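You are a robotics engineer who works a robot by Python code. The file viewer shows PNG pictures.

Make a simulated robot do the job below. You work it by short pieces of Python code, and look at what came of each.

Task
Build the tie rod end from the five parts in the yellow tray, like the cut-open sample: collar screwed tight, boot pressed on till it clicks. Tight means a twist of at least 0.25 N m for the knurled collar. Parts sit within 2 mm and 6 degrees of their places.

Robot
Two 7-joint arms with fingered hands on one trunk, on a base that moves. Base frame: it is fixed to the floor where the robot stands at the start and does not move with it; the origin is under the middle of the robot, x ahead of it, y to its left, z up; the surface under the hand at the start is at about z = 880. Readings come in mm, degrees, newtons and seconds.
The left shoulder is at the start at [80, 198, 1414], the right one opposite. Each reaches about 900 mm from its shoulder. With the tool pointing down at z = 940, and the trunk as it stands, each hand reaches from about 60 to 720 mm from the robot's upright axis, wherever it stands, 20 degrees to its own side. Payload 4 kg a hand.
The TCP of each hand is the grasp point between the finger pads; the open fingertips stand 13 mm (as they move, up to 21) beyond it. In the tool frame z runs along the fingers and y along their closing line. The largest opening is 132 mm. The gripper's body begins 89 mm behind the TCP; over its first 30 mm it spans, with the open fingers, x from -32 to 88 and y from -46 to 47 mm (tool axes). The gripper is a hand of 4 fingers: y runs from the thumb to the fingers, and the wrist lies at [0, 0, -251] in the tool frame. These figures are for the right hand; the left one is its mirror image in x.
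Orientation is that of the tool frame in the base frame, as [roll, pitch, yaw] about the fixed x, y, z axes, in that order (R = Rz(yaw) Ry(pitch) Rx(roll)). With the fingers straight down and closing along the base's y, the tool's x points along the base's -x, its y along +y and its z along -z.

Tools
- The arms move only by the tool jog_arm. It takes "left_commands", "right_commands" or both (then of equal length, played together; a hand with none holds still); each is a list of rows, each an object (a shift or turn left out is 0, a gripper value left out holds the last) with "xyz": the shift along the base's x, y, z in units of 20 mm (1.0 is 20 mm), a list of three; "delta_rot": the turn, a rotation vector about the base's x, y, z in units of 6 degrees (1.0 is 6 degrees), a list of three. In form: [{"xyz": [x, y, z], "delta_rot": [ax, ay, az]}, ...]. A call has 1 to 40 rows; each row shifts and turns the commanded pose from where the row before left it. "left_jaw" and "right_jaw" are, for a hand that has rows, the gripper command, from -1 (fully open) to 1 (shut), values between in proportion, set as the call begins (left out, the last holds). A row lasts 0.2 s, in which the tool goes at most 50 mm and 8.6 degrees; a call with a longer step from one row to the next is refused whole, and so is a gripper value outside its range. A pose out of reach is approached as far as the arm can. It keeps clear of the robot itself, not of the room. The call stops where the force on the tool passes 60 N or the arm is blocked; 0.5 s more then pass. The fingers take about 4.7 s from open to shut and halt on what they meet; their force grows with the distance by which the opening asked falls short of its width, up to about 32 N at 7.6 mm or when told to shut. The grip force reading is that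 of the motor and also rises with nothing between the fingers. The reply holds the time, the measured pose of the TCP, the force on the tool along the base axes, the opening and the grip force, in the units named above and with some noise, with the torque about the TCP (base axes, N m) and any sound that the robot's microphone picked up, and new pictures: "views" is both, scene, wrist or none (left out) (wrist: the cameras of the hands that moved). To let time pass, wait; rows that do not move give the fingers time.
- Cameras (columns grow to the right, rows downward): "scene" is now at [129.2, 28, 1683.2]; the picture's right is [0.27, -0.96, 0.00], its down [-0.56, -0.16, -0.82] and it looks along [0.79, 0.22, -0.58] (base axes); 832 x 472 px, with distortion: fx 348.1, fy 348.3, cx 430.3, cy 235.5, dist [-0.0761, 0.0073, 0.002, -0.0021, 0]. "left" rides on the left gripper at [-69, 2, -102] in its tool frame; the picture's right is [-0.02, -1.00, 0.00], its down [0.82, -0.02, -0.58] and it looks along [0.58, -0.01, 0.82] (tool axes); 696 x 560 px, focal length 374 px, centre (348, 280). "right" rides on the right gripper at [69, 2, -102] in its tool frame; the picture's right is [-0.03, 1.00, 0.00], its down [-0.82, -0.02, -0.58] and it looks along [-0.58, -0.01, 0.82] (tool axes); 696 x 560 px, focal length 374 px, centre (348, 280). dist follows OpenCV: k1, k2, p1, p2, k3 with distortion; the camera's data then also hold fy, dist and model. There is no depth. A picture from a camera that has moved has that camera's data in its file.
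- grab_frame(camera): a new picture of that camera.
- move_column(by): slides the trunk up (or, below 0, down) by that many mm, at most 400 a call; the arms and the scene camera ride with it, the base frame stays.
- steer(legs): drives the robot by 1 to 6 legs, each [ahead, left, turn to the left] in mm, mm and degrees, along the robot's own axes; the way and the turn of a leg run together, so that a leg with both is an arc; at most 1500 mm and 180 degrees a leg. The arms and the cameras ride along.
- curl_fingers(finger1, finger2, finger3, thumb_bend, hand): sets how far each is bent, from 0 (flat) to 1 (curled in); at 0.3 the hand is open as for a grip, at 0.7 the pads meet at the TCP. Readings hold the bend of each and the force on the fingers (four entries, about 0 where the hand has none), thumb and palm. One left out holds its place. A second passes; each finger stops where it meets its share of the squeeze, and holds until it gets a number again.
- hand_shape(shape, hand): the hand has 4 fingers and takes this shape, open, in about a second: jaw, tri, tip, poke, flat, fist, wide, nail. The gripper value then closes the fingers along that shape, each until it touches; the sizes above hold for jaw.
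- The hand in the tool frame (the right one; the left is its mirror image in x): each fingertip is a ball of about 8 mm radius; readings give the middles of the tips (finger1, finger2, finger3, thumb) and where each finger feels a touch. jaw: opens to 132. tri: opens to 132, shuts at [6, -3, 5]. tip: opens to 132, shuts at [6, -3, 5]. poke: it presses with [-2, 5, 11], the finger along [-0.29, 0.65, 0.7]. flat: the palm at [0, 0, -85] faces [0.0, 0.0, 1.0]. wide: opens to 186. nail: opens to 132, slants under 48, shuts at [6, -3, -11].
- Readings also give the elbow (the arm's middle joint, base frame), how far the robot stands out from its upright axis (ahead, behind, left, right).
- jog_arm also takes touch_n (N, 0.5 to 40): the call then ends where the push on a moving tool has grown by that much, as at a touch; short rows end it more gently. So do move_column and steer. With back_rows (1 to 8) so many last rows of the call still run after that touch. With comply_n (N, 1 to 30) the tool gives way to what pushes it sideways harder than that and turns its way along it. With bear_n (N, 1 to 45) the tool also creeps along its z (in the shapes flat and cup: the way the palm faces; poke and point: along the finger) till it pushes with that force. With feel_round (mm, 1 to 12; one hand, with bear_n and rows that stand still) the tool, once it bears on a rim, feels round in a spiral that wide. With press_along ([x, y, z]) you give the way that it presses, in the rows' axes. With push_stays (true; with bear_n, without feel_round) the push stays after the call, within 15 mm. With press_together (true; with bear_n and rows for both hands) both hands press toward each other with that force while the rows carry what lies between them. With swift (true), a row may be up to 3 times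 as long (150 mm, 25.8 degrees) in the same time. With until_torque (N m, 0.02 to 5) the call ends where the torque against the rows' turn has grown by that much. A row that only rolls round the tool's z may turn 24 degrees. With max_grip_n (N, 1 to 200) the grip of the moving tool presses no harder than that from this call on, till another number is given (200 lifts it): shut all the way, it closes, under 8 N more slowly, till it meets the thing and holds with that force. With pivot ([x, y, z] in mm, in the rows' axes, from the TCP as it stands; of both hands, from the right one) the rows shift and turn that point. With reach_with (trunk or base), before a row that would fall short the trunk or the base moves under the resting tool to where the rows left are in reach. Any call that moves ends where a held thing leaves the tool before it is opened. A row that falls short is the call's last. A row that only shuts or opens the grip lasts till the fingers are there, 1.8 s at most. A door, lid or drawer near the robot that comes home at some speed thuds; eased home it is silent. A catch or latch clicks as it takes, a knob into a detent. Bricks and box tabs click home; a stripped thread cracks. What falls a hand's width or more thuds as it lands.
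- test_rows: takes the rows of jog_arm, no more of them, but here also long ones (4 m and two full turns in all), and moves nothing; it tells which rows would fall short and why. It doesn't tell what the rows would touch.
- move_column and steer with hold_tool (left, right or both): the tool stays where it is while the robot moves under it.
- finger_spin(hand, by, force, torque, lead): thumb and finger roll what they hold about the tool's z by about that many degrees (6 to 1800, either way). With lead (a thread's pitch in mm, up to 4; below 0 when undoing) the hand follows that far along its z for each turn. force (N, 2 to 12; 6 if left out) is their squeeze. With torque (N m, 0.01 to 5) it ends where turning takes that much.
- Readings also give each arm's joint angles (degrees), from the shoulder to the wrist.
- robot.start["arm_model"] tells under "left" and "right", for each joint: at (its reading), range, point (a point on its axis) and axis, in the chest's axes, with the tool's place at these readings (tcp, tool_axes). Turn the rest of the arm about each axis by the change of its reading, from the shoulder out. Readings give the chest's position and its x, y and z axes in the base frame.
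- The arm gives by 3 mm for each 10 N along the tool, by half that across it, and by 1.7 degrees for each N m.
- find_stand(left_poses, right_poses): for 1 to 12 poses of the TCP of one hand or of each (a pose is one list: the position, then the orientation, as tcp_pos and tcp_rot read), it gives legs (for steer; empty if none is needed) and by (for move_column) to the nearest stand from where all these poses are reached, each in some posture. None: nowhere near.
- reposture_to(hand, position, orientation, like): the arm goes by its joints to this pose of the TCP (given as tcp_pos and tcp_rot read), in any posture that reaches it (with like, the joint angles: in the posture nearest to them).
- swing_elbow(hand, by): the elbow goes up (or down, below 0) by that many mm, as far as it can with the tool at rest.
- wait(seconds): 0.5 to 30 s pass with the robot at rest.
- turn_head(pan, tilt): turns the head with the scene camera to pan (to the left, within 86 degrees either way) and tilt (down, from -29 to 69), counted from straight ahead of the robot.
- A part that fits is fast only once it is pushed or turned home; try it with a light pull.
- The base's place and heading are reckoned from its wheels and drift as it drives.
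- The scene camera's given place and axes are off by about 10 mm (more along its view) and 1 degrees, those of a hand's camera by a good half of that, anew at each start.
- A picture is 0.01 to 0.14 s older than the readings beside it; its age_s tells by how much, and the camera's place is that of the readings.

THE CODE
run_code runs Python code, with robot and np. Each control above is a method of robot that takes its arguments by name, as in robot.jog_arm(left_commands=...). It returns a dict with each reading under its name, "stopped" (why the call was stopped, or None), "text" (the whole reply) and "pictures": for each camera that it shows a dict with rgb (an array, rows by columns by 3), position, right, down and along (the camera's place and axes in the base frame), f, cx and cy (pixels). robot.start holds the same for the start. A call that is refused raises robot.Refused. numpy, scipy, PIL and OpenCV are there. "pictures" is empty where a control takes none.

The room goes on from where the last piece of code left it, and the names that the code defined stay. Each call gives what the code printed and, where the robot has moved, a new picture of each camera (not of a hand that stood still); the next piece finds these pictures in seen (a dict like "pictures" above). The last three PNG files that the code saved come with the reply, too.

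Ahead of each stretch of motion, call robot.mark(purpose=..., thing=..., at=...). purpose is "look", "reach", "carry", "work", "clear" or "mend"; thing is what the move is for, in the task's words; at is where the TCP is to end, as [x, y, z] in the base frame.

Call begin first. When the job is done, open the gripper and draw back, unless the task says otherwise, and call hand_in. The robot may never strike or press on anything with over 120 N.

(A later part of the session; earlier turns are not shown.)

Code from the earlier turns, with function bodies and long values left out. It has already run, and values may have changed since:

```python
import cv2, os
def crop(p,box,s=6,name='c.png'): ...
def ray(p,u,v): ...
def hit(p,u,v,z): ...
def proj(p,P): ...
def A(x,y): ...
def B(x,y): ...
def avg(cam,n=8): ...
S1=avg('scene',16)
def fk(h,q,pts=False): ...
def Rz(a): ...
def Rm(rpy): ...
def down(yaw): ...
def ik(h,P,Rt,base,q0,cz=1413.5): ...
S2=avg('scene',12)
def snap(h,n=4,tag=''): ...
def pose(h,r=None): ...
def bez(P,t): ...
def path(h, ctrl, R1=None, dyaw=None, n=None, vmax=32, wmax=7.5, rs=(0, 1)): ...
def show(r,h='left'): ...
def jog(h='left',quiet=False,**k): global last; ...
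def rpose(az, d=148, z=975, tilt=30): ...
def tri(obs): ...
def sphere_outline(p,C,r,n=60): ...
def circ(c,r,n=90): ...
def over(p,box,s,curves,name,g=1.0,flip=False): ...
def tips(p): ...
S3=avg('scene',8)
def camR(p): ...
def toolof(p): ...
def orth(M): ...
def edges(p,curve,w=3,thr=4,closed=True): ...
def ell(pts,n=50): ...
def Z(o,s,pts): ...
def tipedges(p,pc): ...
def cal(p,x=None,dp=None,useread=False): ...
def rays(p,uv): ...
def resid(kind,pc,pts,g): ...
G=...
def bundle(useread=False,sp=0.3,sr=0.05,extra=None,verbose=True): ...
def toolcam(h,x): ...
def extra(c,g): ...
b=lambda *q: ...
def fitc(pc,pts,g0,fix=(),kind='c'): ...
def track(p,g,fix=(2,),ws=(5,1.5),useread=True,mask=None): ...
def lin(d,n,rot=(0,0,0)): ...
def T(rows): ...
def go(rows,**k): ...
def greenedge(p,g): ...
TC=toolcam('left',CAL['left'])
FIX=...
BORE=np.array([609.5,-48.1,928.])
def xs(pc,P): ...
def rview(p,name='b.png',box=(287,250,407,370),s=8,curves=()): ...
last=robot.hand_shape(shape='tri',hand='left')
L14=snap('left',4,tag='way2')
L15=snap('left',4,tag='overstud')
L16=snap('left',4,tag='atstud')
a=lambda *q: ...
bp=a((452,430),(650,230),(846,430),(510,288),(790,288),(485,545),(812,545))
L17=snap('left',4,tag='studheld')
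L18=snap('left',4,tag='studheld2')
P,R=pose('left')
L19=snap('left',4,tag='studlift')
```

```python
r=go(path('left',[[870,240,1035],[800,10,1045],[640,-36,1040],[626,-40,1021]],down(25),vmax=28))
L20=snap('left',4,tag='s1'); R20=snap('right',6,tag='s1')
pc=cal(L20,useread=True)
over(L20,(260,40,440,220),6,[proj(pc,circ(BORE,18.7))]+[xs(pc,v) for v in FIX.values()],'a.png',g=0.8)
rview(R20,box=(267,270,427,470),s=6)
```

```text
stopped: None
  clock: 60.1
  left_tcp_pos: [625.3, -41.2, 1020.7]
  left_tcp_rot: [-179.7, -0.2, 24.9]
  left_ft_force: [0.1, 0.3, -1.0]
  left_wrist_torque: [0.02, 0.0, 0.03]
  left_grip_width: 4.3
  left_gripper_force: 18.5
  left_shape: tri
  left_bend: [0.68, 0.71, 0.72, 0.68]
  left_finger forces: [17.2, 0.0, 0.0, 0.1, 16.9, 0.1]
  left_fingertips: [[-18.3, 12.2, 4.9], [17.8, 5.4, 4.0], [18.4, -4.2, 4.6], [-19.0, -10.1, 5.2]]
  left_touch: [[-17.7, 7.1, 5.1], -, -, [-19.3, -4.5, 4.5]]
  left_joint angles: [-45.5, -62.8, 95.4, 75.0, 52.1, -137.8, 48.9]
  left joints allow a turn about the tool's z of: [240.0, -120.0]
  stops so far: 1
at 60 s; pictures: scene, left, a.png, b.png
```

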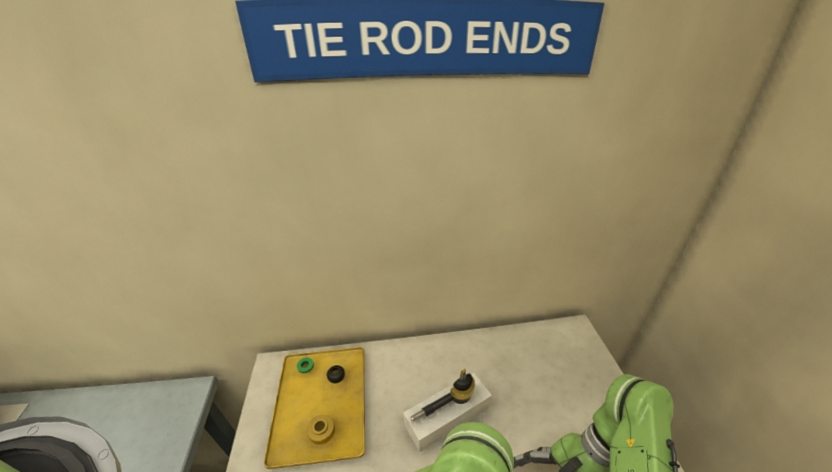

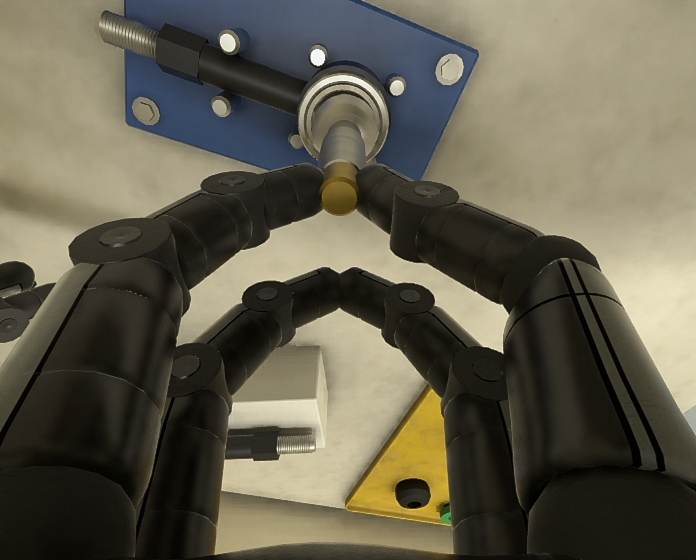

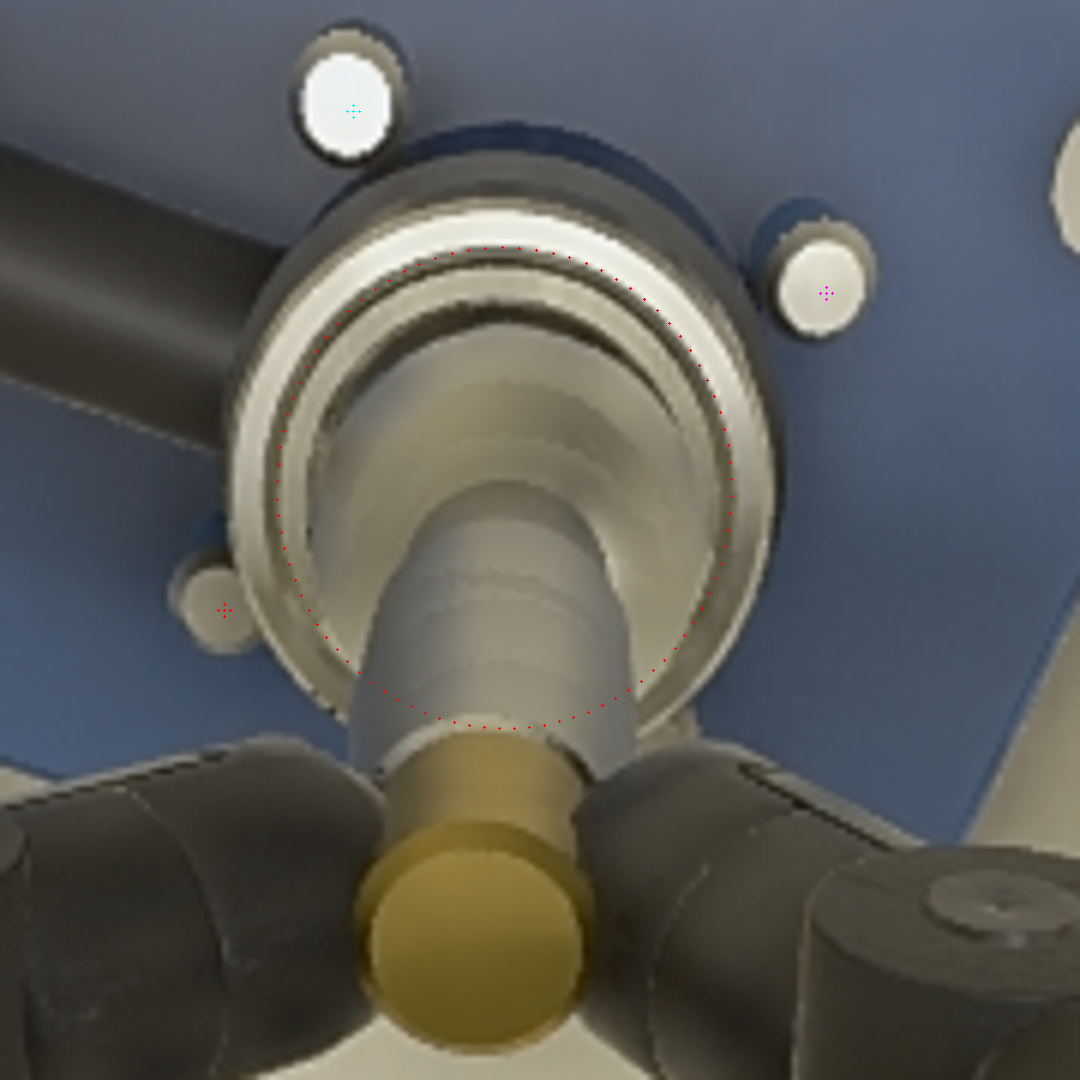

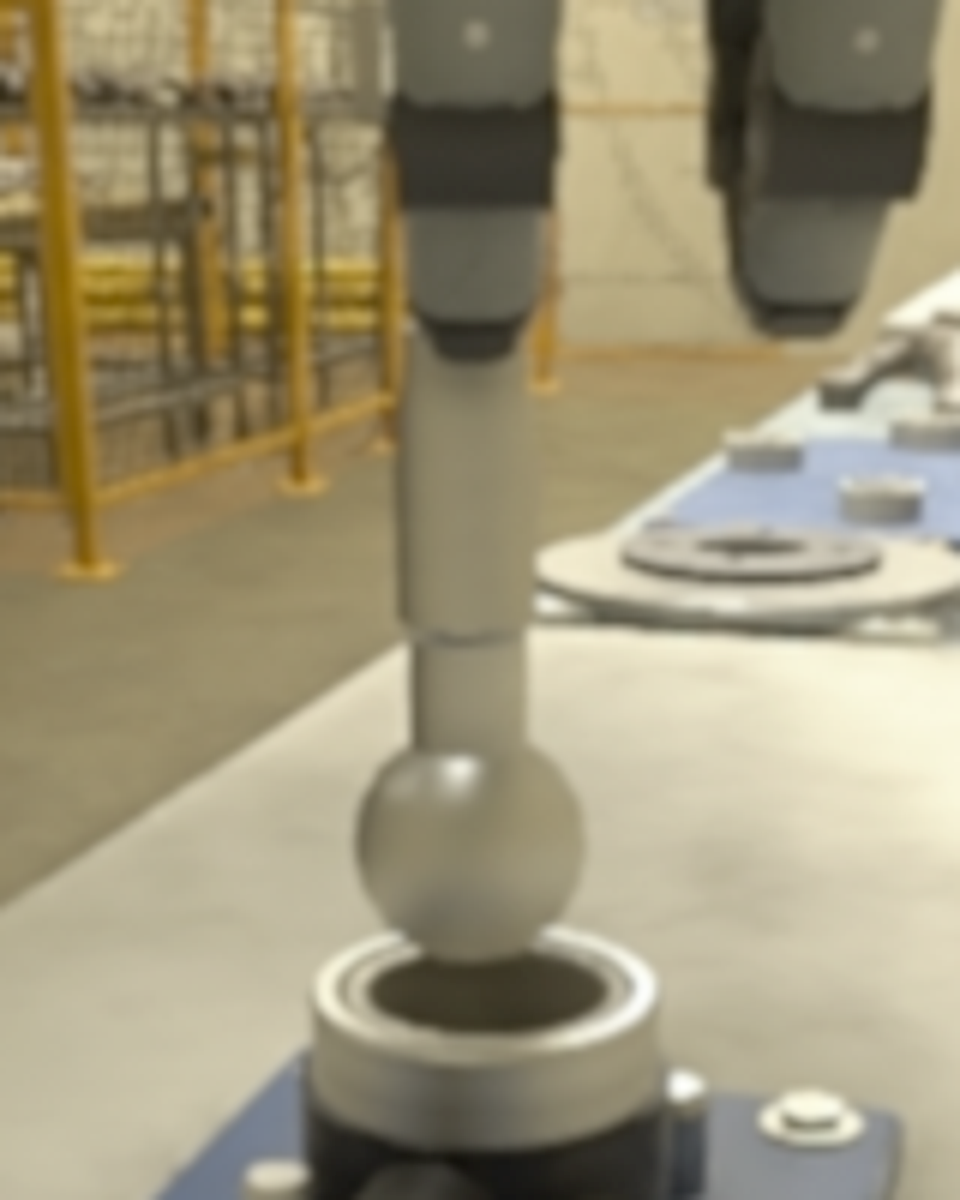

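```python
r=jog(left_commands=lin([1.4,0,-5],2)+lin([0,0,-25],6)+lin([0,0,-9],6),touch_n=3.5)
L21=snap('left',4,tag='s2'); R21=snap('right',6,tag='s2')
axis=np.linspace(BORE,BORE+[0,0,62],20)
RC=cal(R21,useread=True)
rview(R21,box=(267,270,427,470),s=6,curves=[proj(RC,axis)])
pc=cal(L21,useread=True)
over(L21,(260,60,440,240),6,[proj(pc,circ(BORE,18.7)),proj(pc,circ(BORE+[0,0,60],5,30))],'a.png',g=0.8)
```

```text
stopped: stopped in row 14 (left hand): the force on the tool changed by as much as was asked; the commanded pose now lies on the row's line, as far along as the tool got
  clock: 63.5
  left_tcp_pos: [628.5, -39.9, 985.7]
  left_tcp_rot: [-179.7, -0.1, 24.9]
  left_ft_force: [0.3, -0.1, -0.1]
  left_wrist_torque: [-0.04, 0.0, -0.01]
  left_grip_width: 4.2
  left_gripper_force: 18.2
  left_shape: tri
  left_bend: [0.68, 0.71, 0.72, 0.68]
  left_finger forces: [17.3, 0.0, 0.0, 0.0, 17.3, 0.0]
  left_fingertips: [[-17.7, 10.8, 5.1], [17.8, 5.4, 4.0], [18.4, -4.2, 4.6], [-19.0, -10.1, 5.2]]
  left_touch: [[-18.6, 6.3, 5.3], -, -, [-19.2, -4.8, 4.5]]
  left_joint angles: [-44.9, -58.2, 86.9, 76.6, 49.3, -133.7, 45.4]
  left joints allow a turn about the tool's z of: [240.0, -130.0]
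  stops so far: 1
  stopped in row 14 (left hand): the force on the tool changed by as much as was asked; the commanded pose now lies on the row's line, as far along as the tool got
at 64 s; pictures: scene, left, b.png, a.png
```

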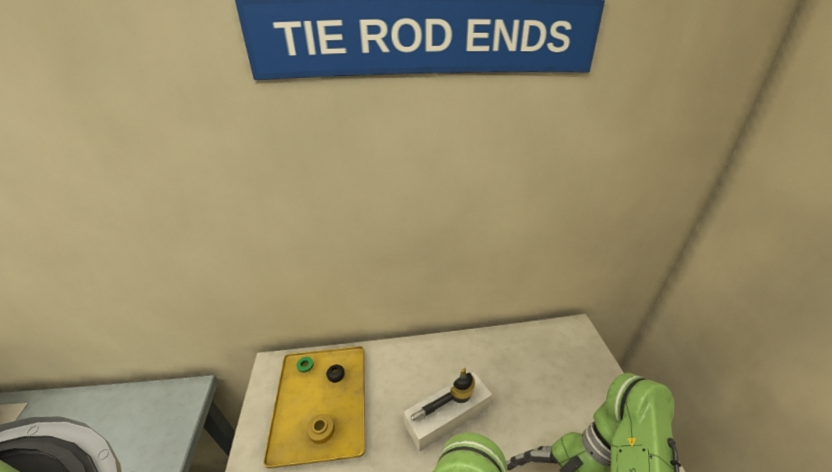

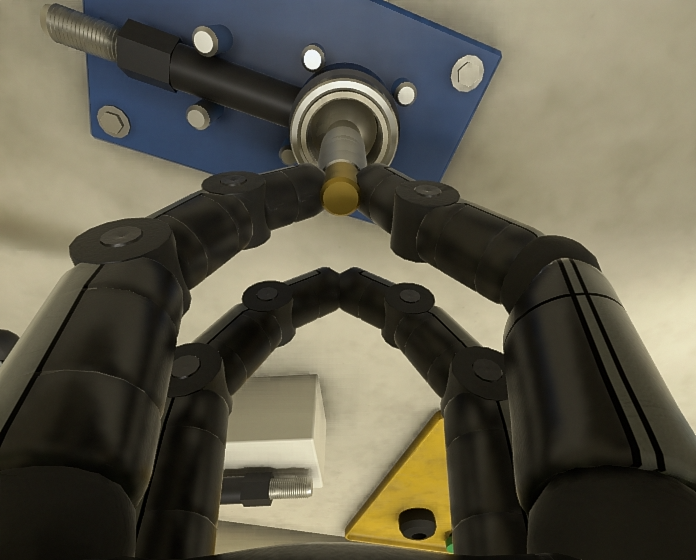

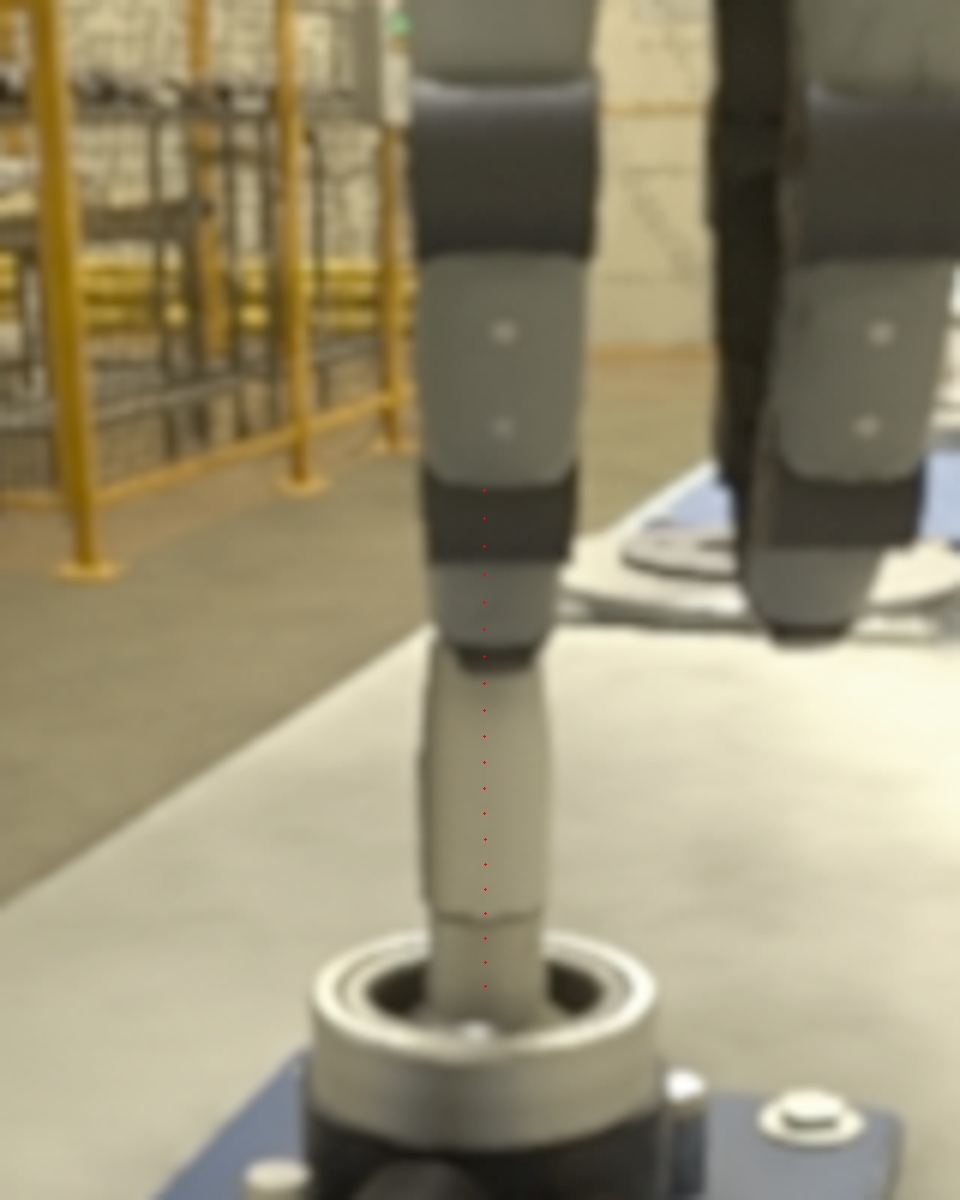

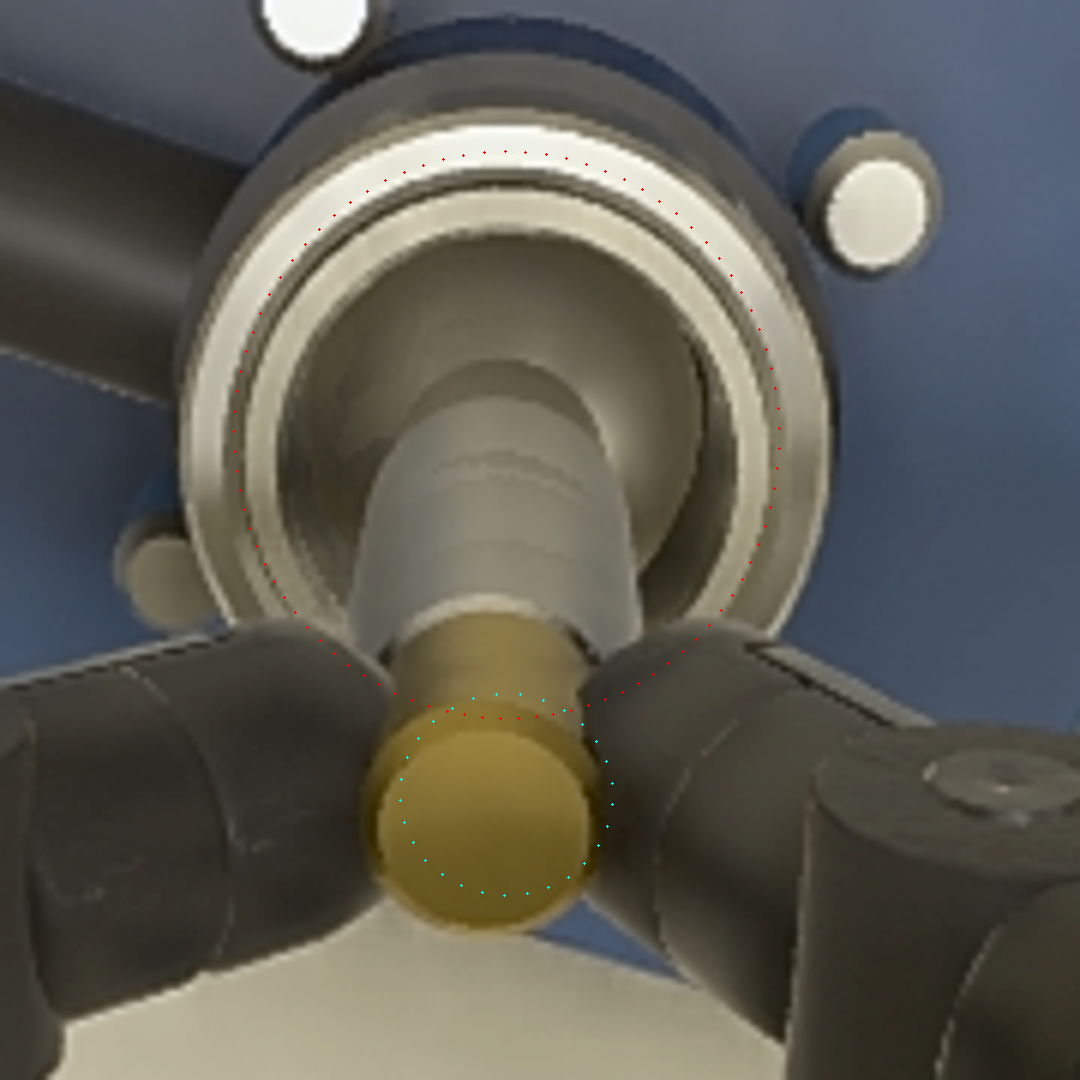

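```python
robot.mark(purpose='clear',thing='ball stud',at=last['left_tcp_pos'])
r=jog(left_commands=lin([0,0,0],1),left_jaw=0.62,quiet=True); print(r['stopped'],r['left_grip_width'])
last=robot.hand_shape(shape='jaw',hand='left'); show(last)
L22=snap('left',4,tag='s3'); pc=cal(L22,useread=True)
over(L22,(260,60,440,240),6,[proj(pc,circ(BORE,18.7)),proj(pc,circ(BORE+[0,0,60],5,30))],'a.png',g=0.8)
for p in (L14,L19):
    try:
        e=greenedge(p,G['green']); print(fitc(cal(p,useread=True),e,[1006.6,315,899,21],fix=(2,)),fitc(cal(p),e,[1006.6,315,899,21],fix=(2,)))
    except Exception as ex: print(ex)
pc=cal(L14,useread=True)
print('tray far corners',hit(pc,242,405,888),hit(pc,440,443,888),'table',hit(pc,489,459,880),hit(pc,150,393,880),'boot',hit(pc,331,384,906.5))
```

```text
None 25.1
stopped: None
  clock: 66.4
  left_tcp_pos: [626.5, -39.7, 984.4]
  left_tcp_rot: [-179.7, -0.1, 24.9]
  left_ft_force: [0.3, -0.3, -0.4]
  left_wrist_torque: [0.01, 0.01, -0.01]
  left_grip_width: 122.4
  left_gripper_force: 0.1
  left_shape: jaw
  left_bend: [0.31, 0.3, 0.31, 0.33]
  left_finger forces: [0.0, 0.1, 0.0, 0.0, 0.1, 0.0]
  left_fingertips: [[-18.2, 71.9, 6.3], [17.7, 72.8, 5.9], [18.1, -72.4, 5.6], [-19.5, -73.6, 5.1]]
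  left_joint angles: [-44.9, -58.2, 86.8, 76.6, 49.2, -133.5, 45.4]
  stops so far: 1
(array([1008.6,  315.7,  899. ,   20.9]), 0.44) (array([1006.3,  316.2,  899. ,   20.9]), 0.44)
(array([1005.5,  311.9,  899. ,   17.9]), 4.87) (array([1004. ,  312.7,  899. ,   17.9]), 4.91)
tray far corners [1069.9  177.9  888. ] [1040.3  383.   888. ] table [1053.1  460.5  880. ] [1102.3   95.3  880. ] boot [983.8 231.9 906.5]
at 66 s; pictures: scene, left, a.png
```

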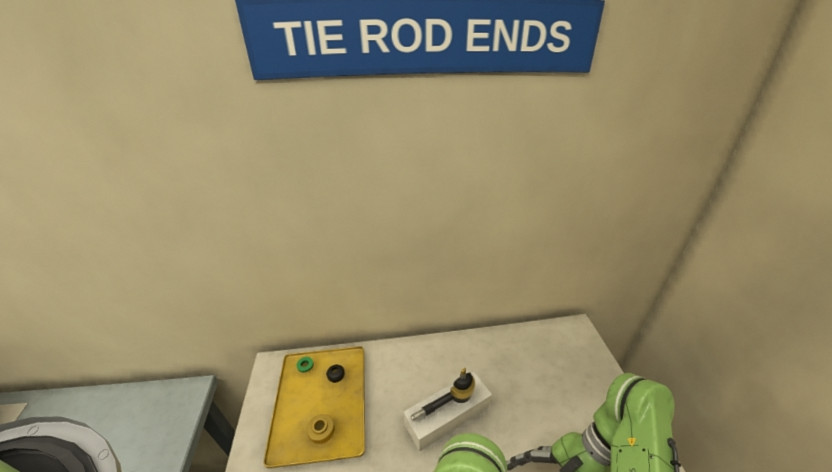

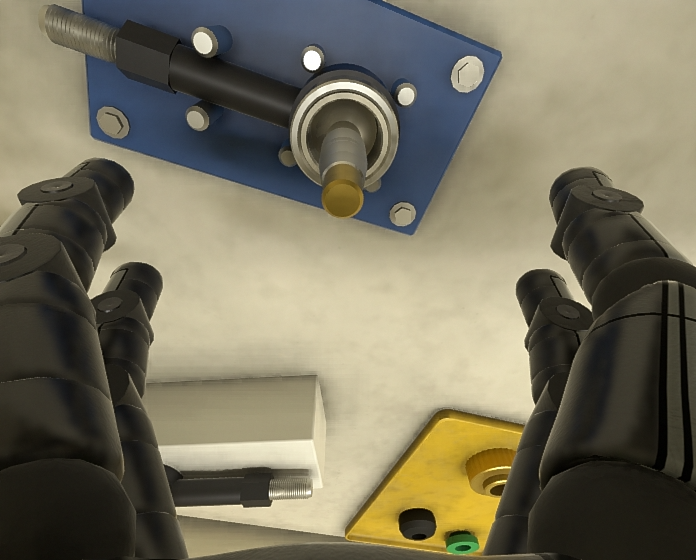

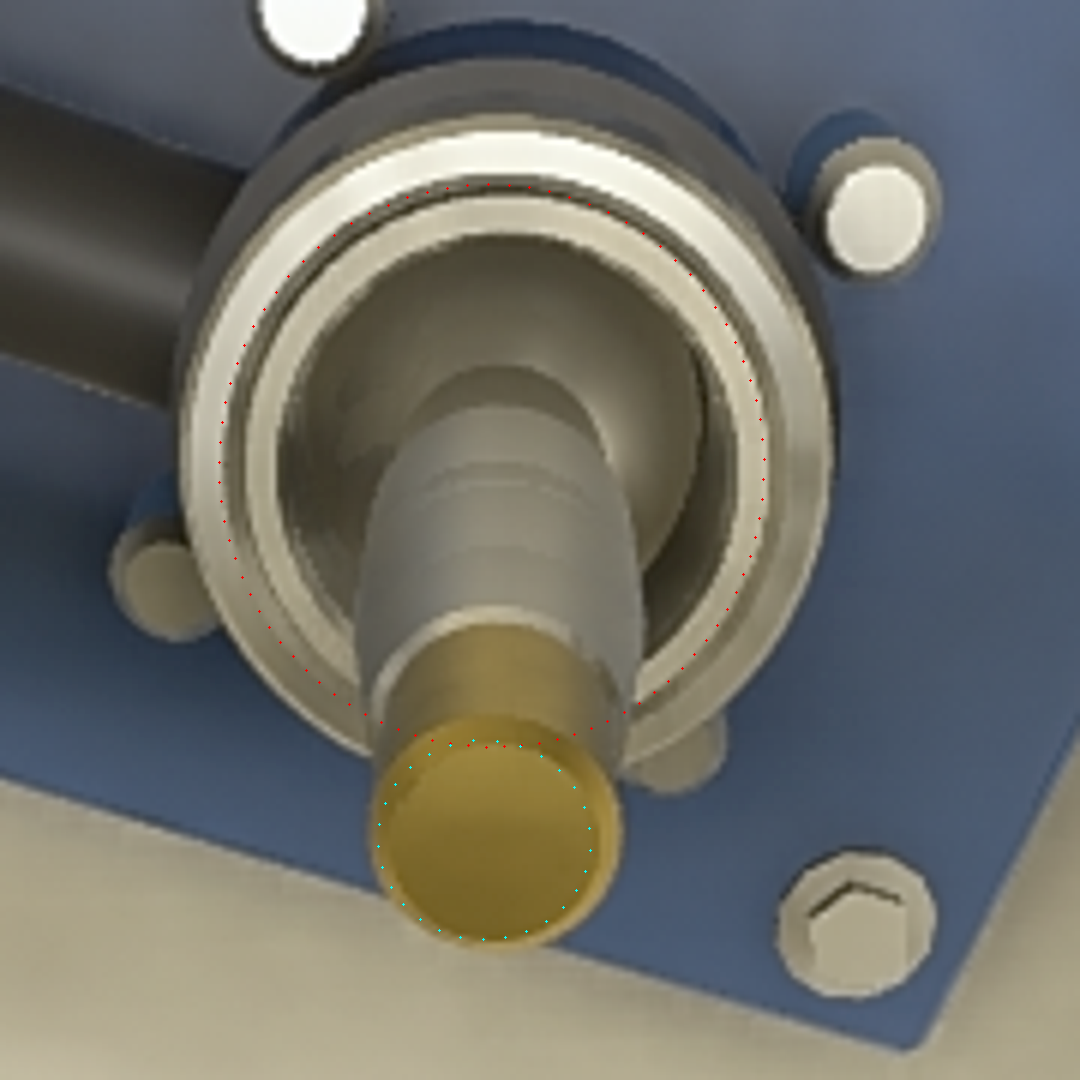

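```python
for q0,q2 in [((419.5,47),(254,79)),((653,59),(590.5,70.5)),((373.5,250.5),(257,352)),((638,271),(585,314))]:
    X,e=tri([(S1,np.array(q0)),(S2,np.array(q2))]); print(X,e,'beyond table edge',round(X[0]-(1072-(X[1]-316)*0.135),1))
W=np.array([984.4,7.7,1254])
over(S3,(370,210,490,370),6,[sphere_outline(S3,W,45),sphere_outline(S3,W,60),xs(S3,W),xs(S3,W-[0,0,251])],'a.png')
q,e=ik('left',[1007,316,900],down(8),(366,31,-16),np.array([35,-8,55,60,53,-138,-31.]),cz=1412); print(q,e)
```

```text
[1211.5  362.1 1553.4] [array([0.7, 1.8]), array([-1.7, -2.6])] beyond table edge 145.7
[1070.5 -232.8 1583.5] [array([ 0.8, -1.3]), array([-0.9,  1.9])] beyond table edge -75.6
[1101.3  522.4  846.7] [array([2.1, 1.3]), array([-3.4, -1. ])] beyond table edge 57.2
[1173.2 -431.7  911.1] [array([ 1.8, -0.4]), array([-1.9,  0.8])] beyond table edge 0.3
[  28.9   23.4   26.9   41.2   36.4 -111.7  -58.5] 0.0
at 66 s; pictures: a.png
```

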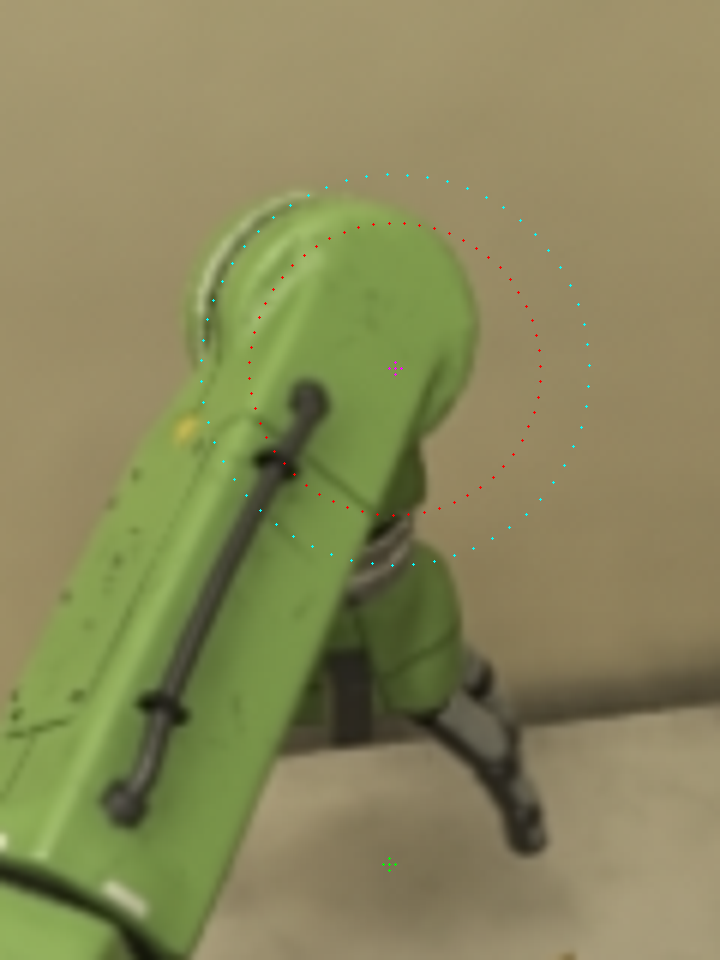

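```python
robot.mark(purpose='reach',thing='green ring (upper seat)',at=[1007,316,900])
r=go(path('left',[[670,-30,1030],[800,20,1030],[960,270,1010],[1000,314,945]],down(8)),left_jaw=0.27,max_grip_n=10)
L23=snap('left',4,tag='overgreen')
e=greenedge(L23,G['green']); pc=cal(L23,useread=True)
print(fitc(pc,e,[1006.6,315,899,21],fix=(2,)),fitc(cal(L23),e,[1006.6,315,899,21],fix=(2,)),toolof(L23)[0],fitc(TC,e,[5,0,45,21],fix=(3,)))
over(L23,(220,80,460,320),5,[e],'a.png',g=0.8)
```

```text
stopped: None
  clock: 73.1
  left_tcp_pos: [999.4, 313.7, 946.2]
  left_tcp_rot: [179.8, 0.2, 8.1]
  left_ft_force: [-0.5, -0.1, -0.4]
  left_wrist_torque: [0.01, 0.0, 0.0]
  left_grip_width: 48.0
  left_gripper_force: 0.1
  left_shape: jaw
  left_bend: [0.55, 0.55, 0.55, 0.56]
  left_finger forces: [0.0, 0.0, 0.1, 0.1, 0.1, 0.0]
  left_fingertips: [[-17.7, 31.9, 4.7], [17.7, 31.9, 4.6], [17.0, -32.7, 5.4], [-18.6, -31.3, 5.5]]
  left_joint angles: [29.1, 17.6, 38.6, 43.5, 43.5, -124.2, -51.5]
  left joints allow a turn about the tool's z of: [120.0, -230.0]
  stops so far: 1
(array([1007.7,  315.2,  899. ,   21.1]), 0.39) (array([1007.4,  315.6,  899. ,   21. ]), 0.39) [999.2 314.1 946.1] (array([ 8.3, -0.4, 46.7, 21. ]), 0.37)
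at 73 s; pictures: scene, left, a.png
```

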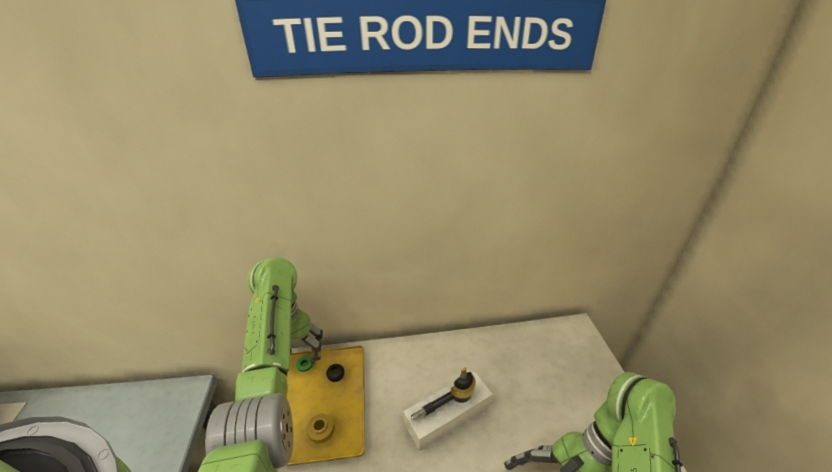

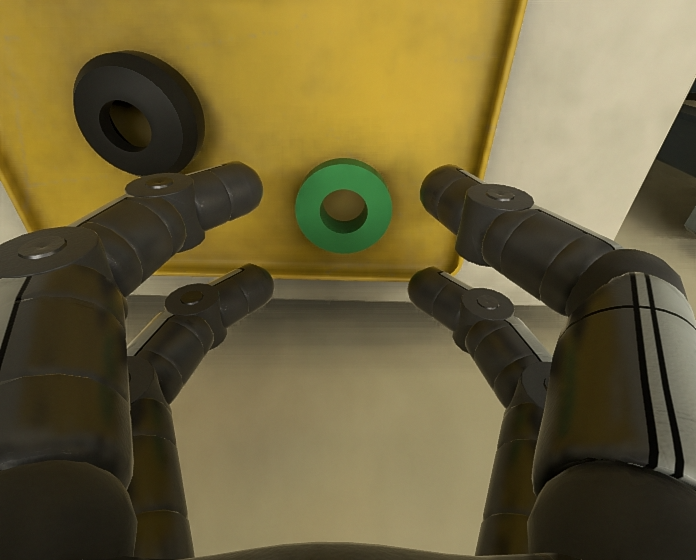

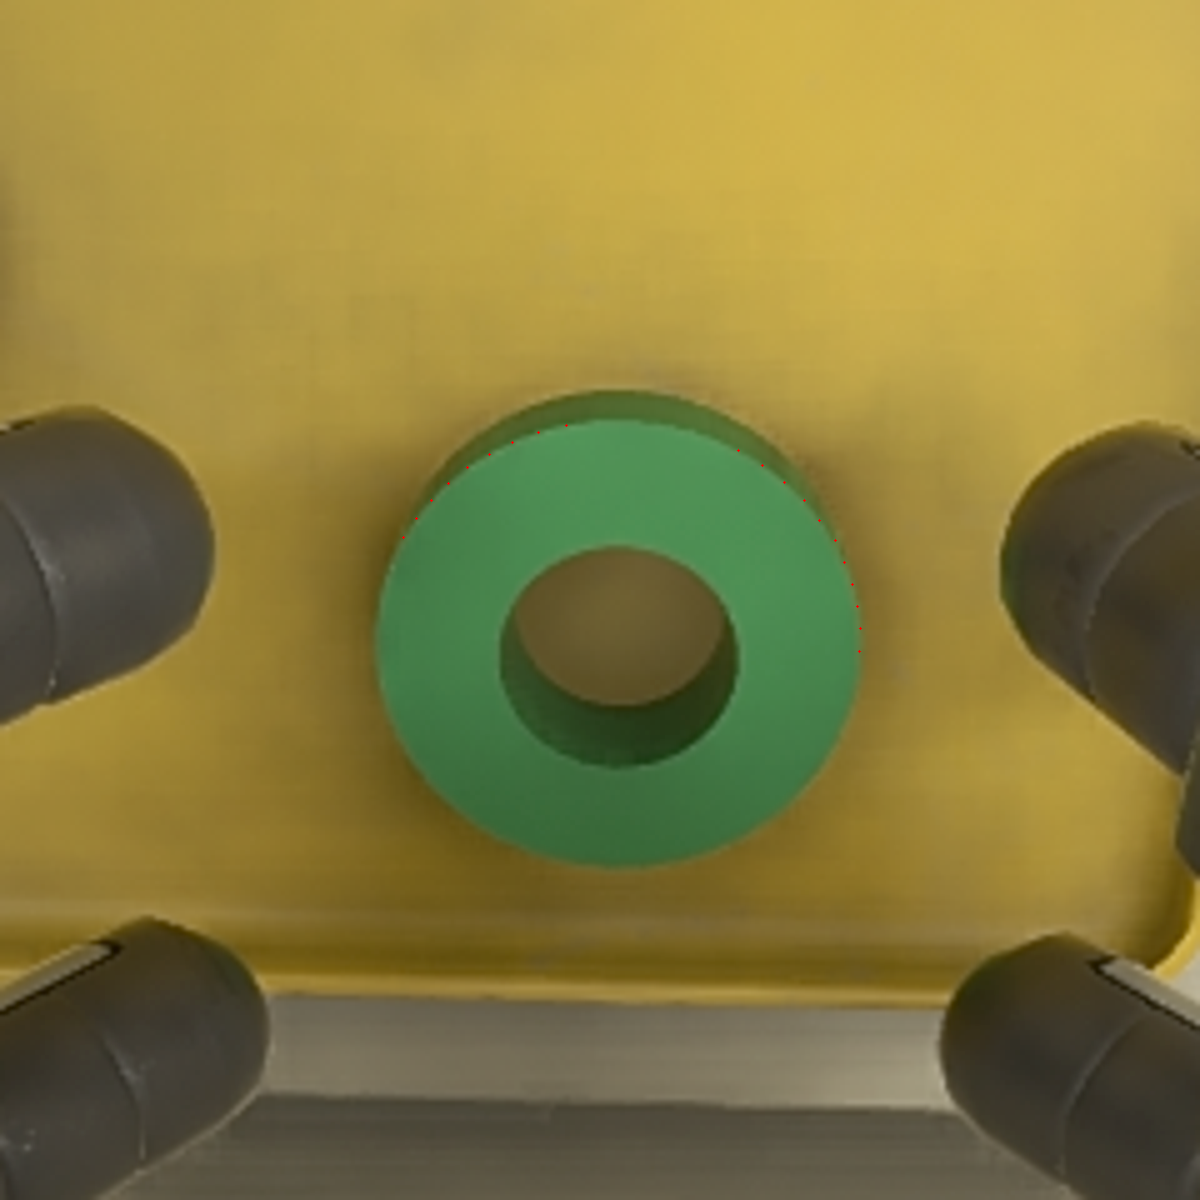

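```python
P,R=pose('left'); d=np.array([8.2,1.5,0])
r=go(path('left',[P+d+[0,0,-12],P+d+[0,0,-30],P+d+[0,0,-45.5]],n=10),touch_n=4)
L24=snap('left',4,tag='atgreen')
def greentool(p,g0=(0,0,1.5,21)):
    im=p['rgb'].astype(float); m=((im[...,1]>1.3*im[...,0])&(im[...,1]>1.25*im[...,2]))
    lv=np.percentile(im[...,1][m],60); m&=im[...,1]>0.8*lv
    cs=cv2.findContours(m.astype(np.uint8),cv2.RETR_EXTERNAL,cv2.CHAIN_APPROX_NONE)[0]; c=max(cs,key=cv2.contourArea)[:,0]
    g=fitc(TC,c[::4].astype(float),g0,fix=(3,))[0]
    for w in (2.5,1.5):
        e=edges(p,proj(TC,circ(g[:3],g[3],80)),w,thr=2.5); g,res=fitc(TC,e,g,fix=(3,))
    return g,res,len(e)
g,res,n=greentool(L24); print(g,res,n)
over(L24,(220,120,460,360),5,[proj(TC,circ(g[:3],g[3]))],'a.png',g=0.8)
```

```text
stopped: None
  clock: 75.7
  left_tcp_pos: [1008.6, 316.0, 899.1]
  left_tcp_rot: [179.8, 0.2, 8.0]
  left_ft_force: [0.4, -0.2, -0.1]
  left_wrist_torque: [-0.03, 0.0, -0.03]
  left_grip_width: 48.0
  left_gripper_force: 0.0
  left_shape: jaw
  left_bend: [0.55, 0.55, 0.55, 0.56]
  left_finger forces: [0.0, 0.1, 0.0, 0.1, 0.0, 0.0]
  left_fingertips: [[-17.7, 31.9, 4.7], [17.7, 31.9, 4.6], [17.0, -32.7, 5.4], [-18.6, -31.3, 5.5]]
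  left_joint angles: [29.1, 23.0, 29.1, 40.1, 37.2, -112.9, -57.9]
  left joints allow a turn about the tool's z of: [110.0, -230.0]
  stops so far: 1
[ 8.6 -0.7 29.7 21. ] 1.69 22
at 76 s; pictures: scene, left, a.png
```

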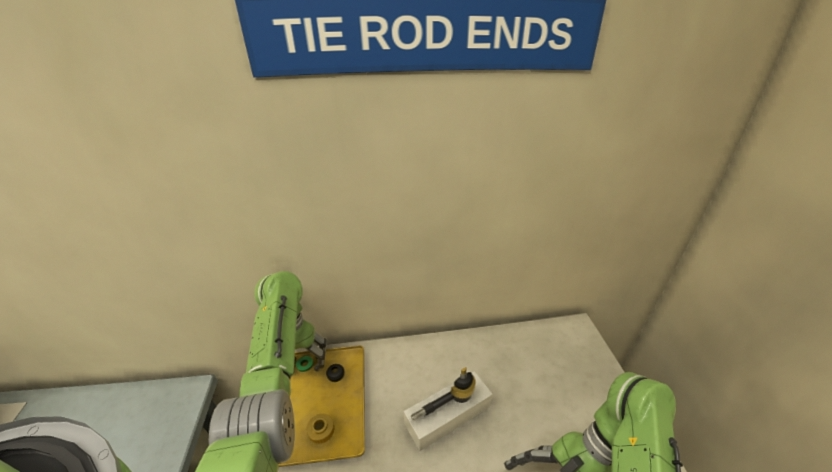

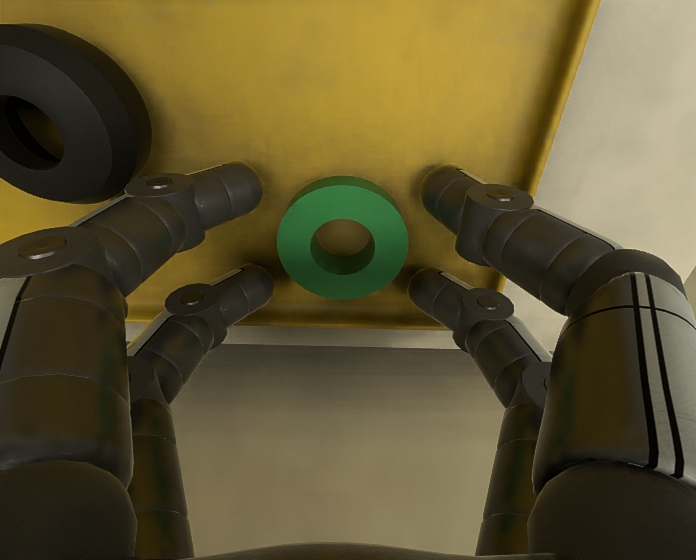

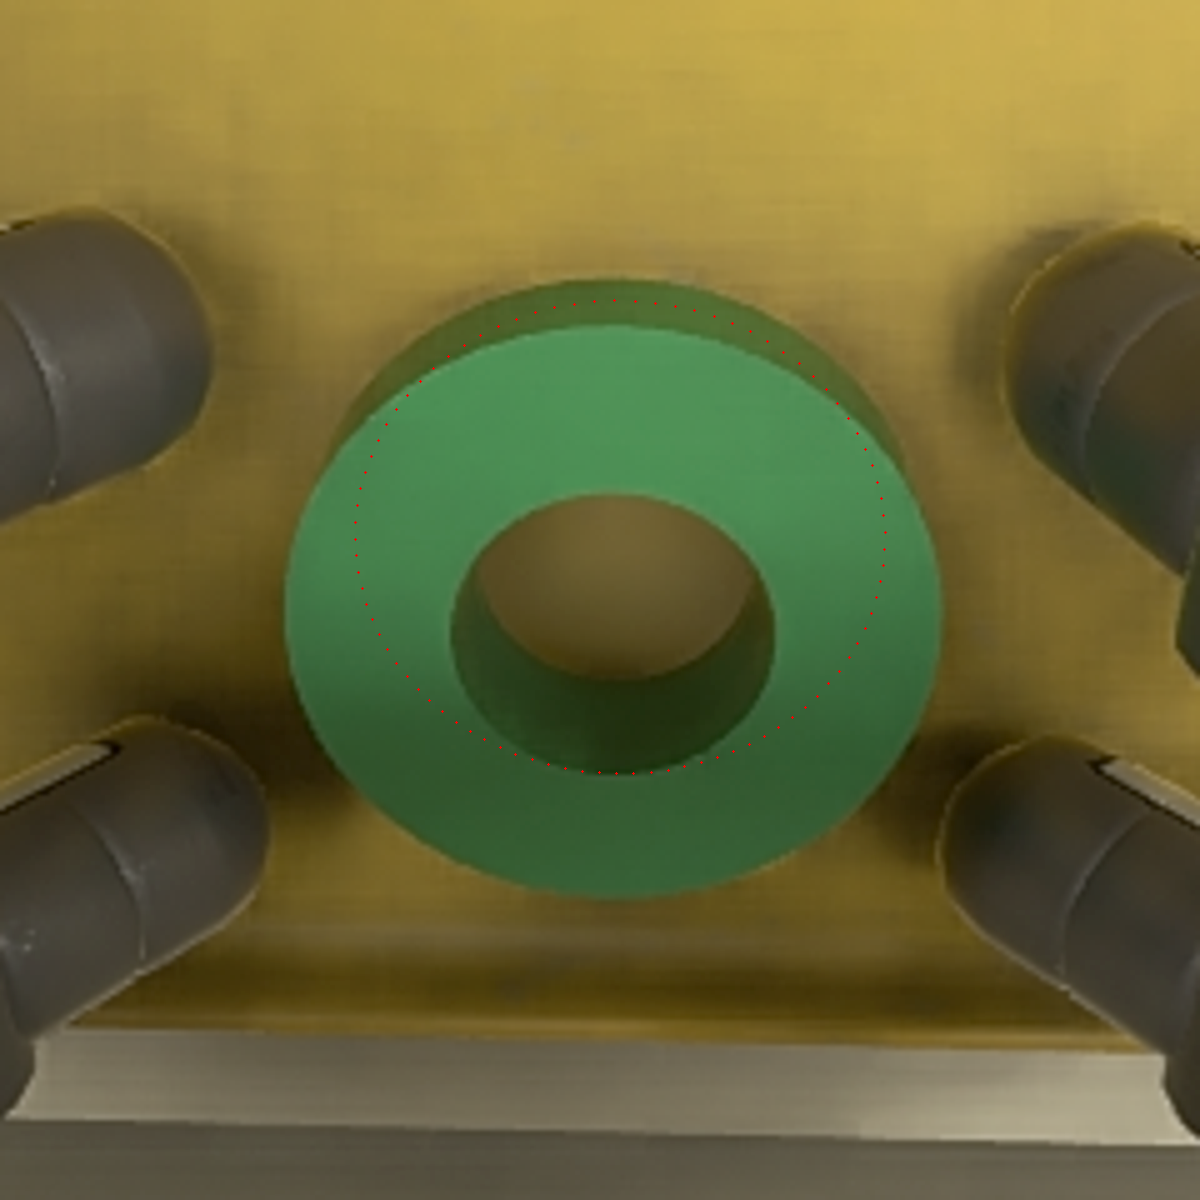

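```python
a=lambda *q:Z((220,120),5,q)
e=edges(L24,ell(a((284,610),(612,323),(943,618),(612,899),(380,410),(845,818))),1.5,thr=2)
g,res=fitc(TC,e,[0,0,1,21],fix=(3,)); print(g,res,toolof(L24)[0])
print('hole',fitc(TC,a((450,630),(612,492),(777,635),(612,776)),[0,0,g[2],10.5],fix=(2,)))
print('flange bottom',fitc(TC,a((612,277),(480,302),(750,305)),[g[0],g[1],9,21],fix=(0,1,3)))
assert np.linalg.norm(g[:2])<1.6 and -0.8<g[2]<3
r=jog(left_commands=lin([0,0,0],1),left_jaw=1,max_grip_n=10)
L25=snap('left',4,tag='greenheld'); over(L25,(220,120,460,360),5,[proj(TC,circ(g[:3],g[3]))],'a.png',g=0.8)
```

```text
[-0.7 -0.3  0.8 21. ] 0.41 [1009.3  317.   900.5]
hole (array([-0.7, -0.3,  0.8, 10.5]), 0.14)
flange bottom (array([-0.7, -0.3,  8.9, 21. ]), 0.16)
stopped: None
  clock: 77.5
  left_tcp_pos: [1008.8, 315.6, 899.1]
  left_tcp_rot: [179.8, 0.2, 8.1]
  left_ft_force: [0.0, -0.6, 0.1]
  left_mean force: [0.11, 0.18, 0.07]
  left_wrist_torque: [0.02, 0.01, -0.02]
  left_grip_width: 23.7
  left_gripper_force: 7.0
  left_shape: jaw
  left_bend: [0.63, 0.64, 0.63, 0.63]
  left_finger forces: [5.5, 6.6, 5.5, 0.1, 7.3, 0.0]
  left_fingertips: [[-18.2, 20.5, 5.1], [17.9, 18.9, 5.3], [18.6, -20.0, 5.1], [-19.0, -19.1, 5.2]]
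  left_touch: [[-14.2, 16.4, 5.0], [15.2, 14.7, 4.7], [14.1, -14.6, 5.2], [-15.9, -13.4, 4.7]]
  left_joint angles: [29.0, 23.0, 29.1, 40.1, 37.2, -112.9, -57.8]
  left joints allow a turn about the tool's z of: [110.0, -230.0]
  stops so far: 1
at 78 s; pictures: scene, left, a.png
```

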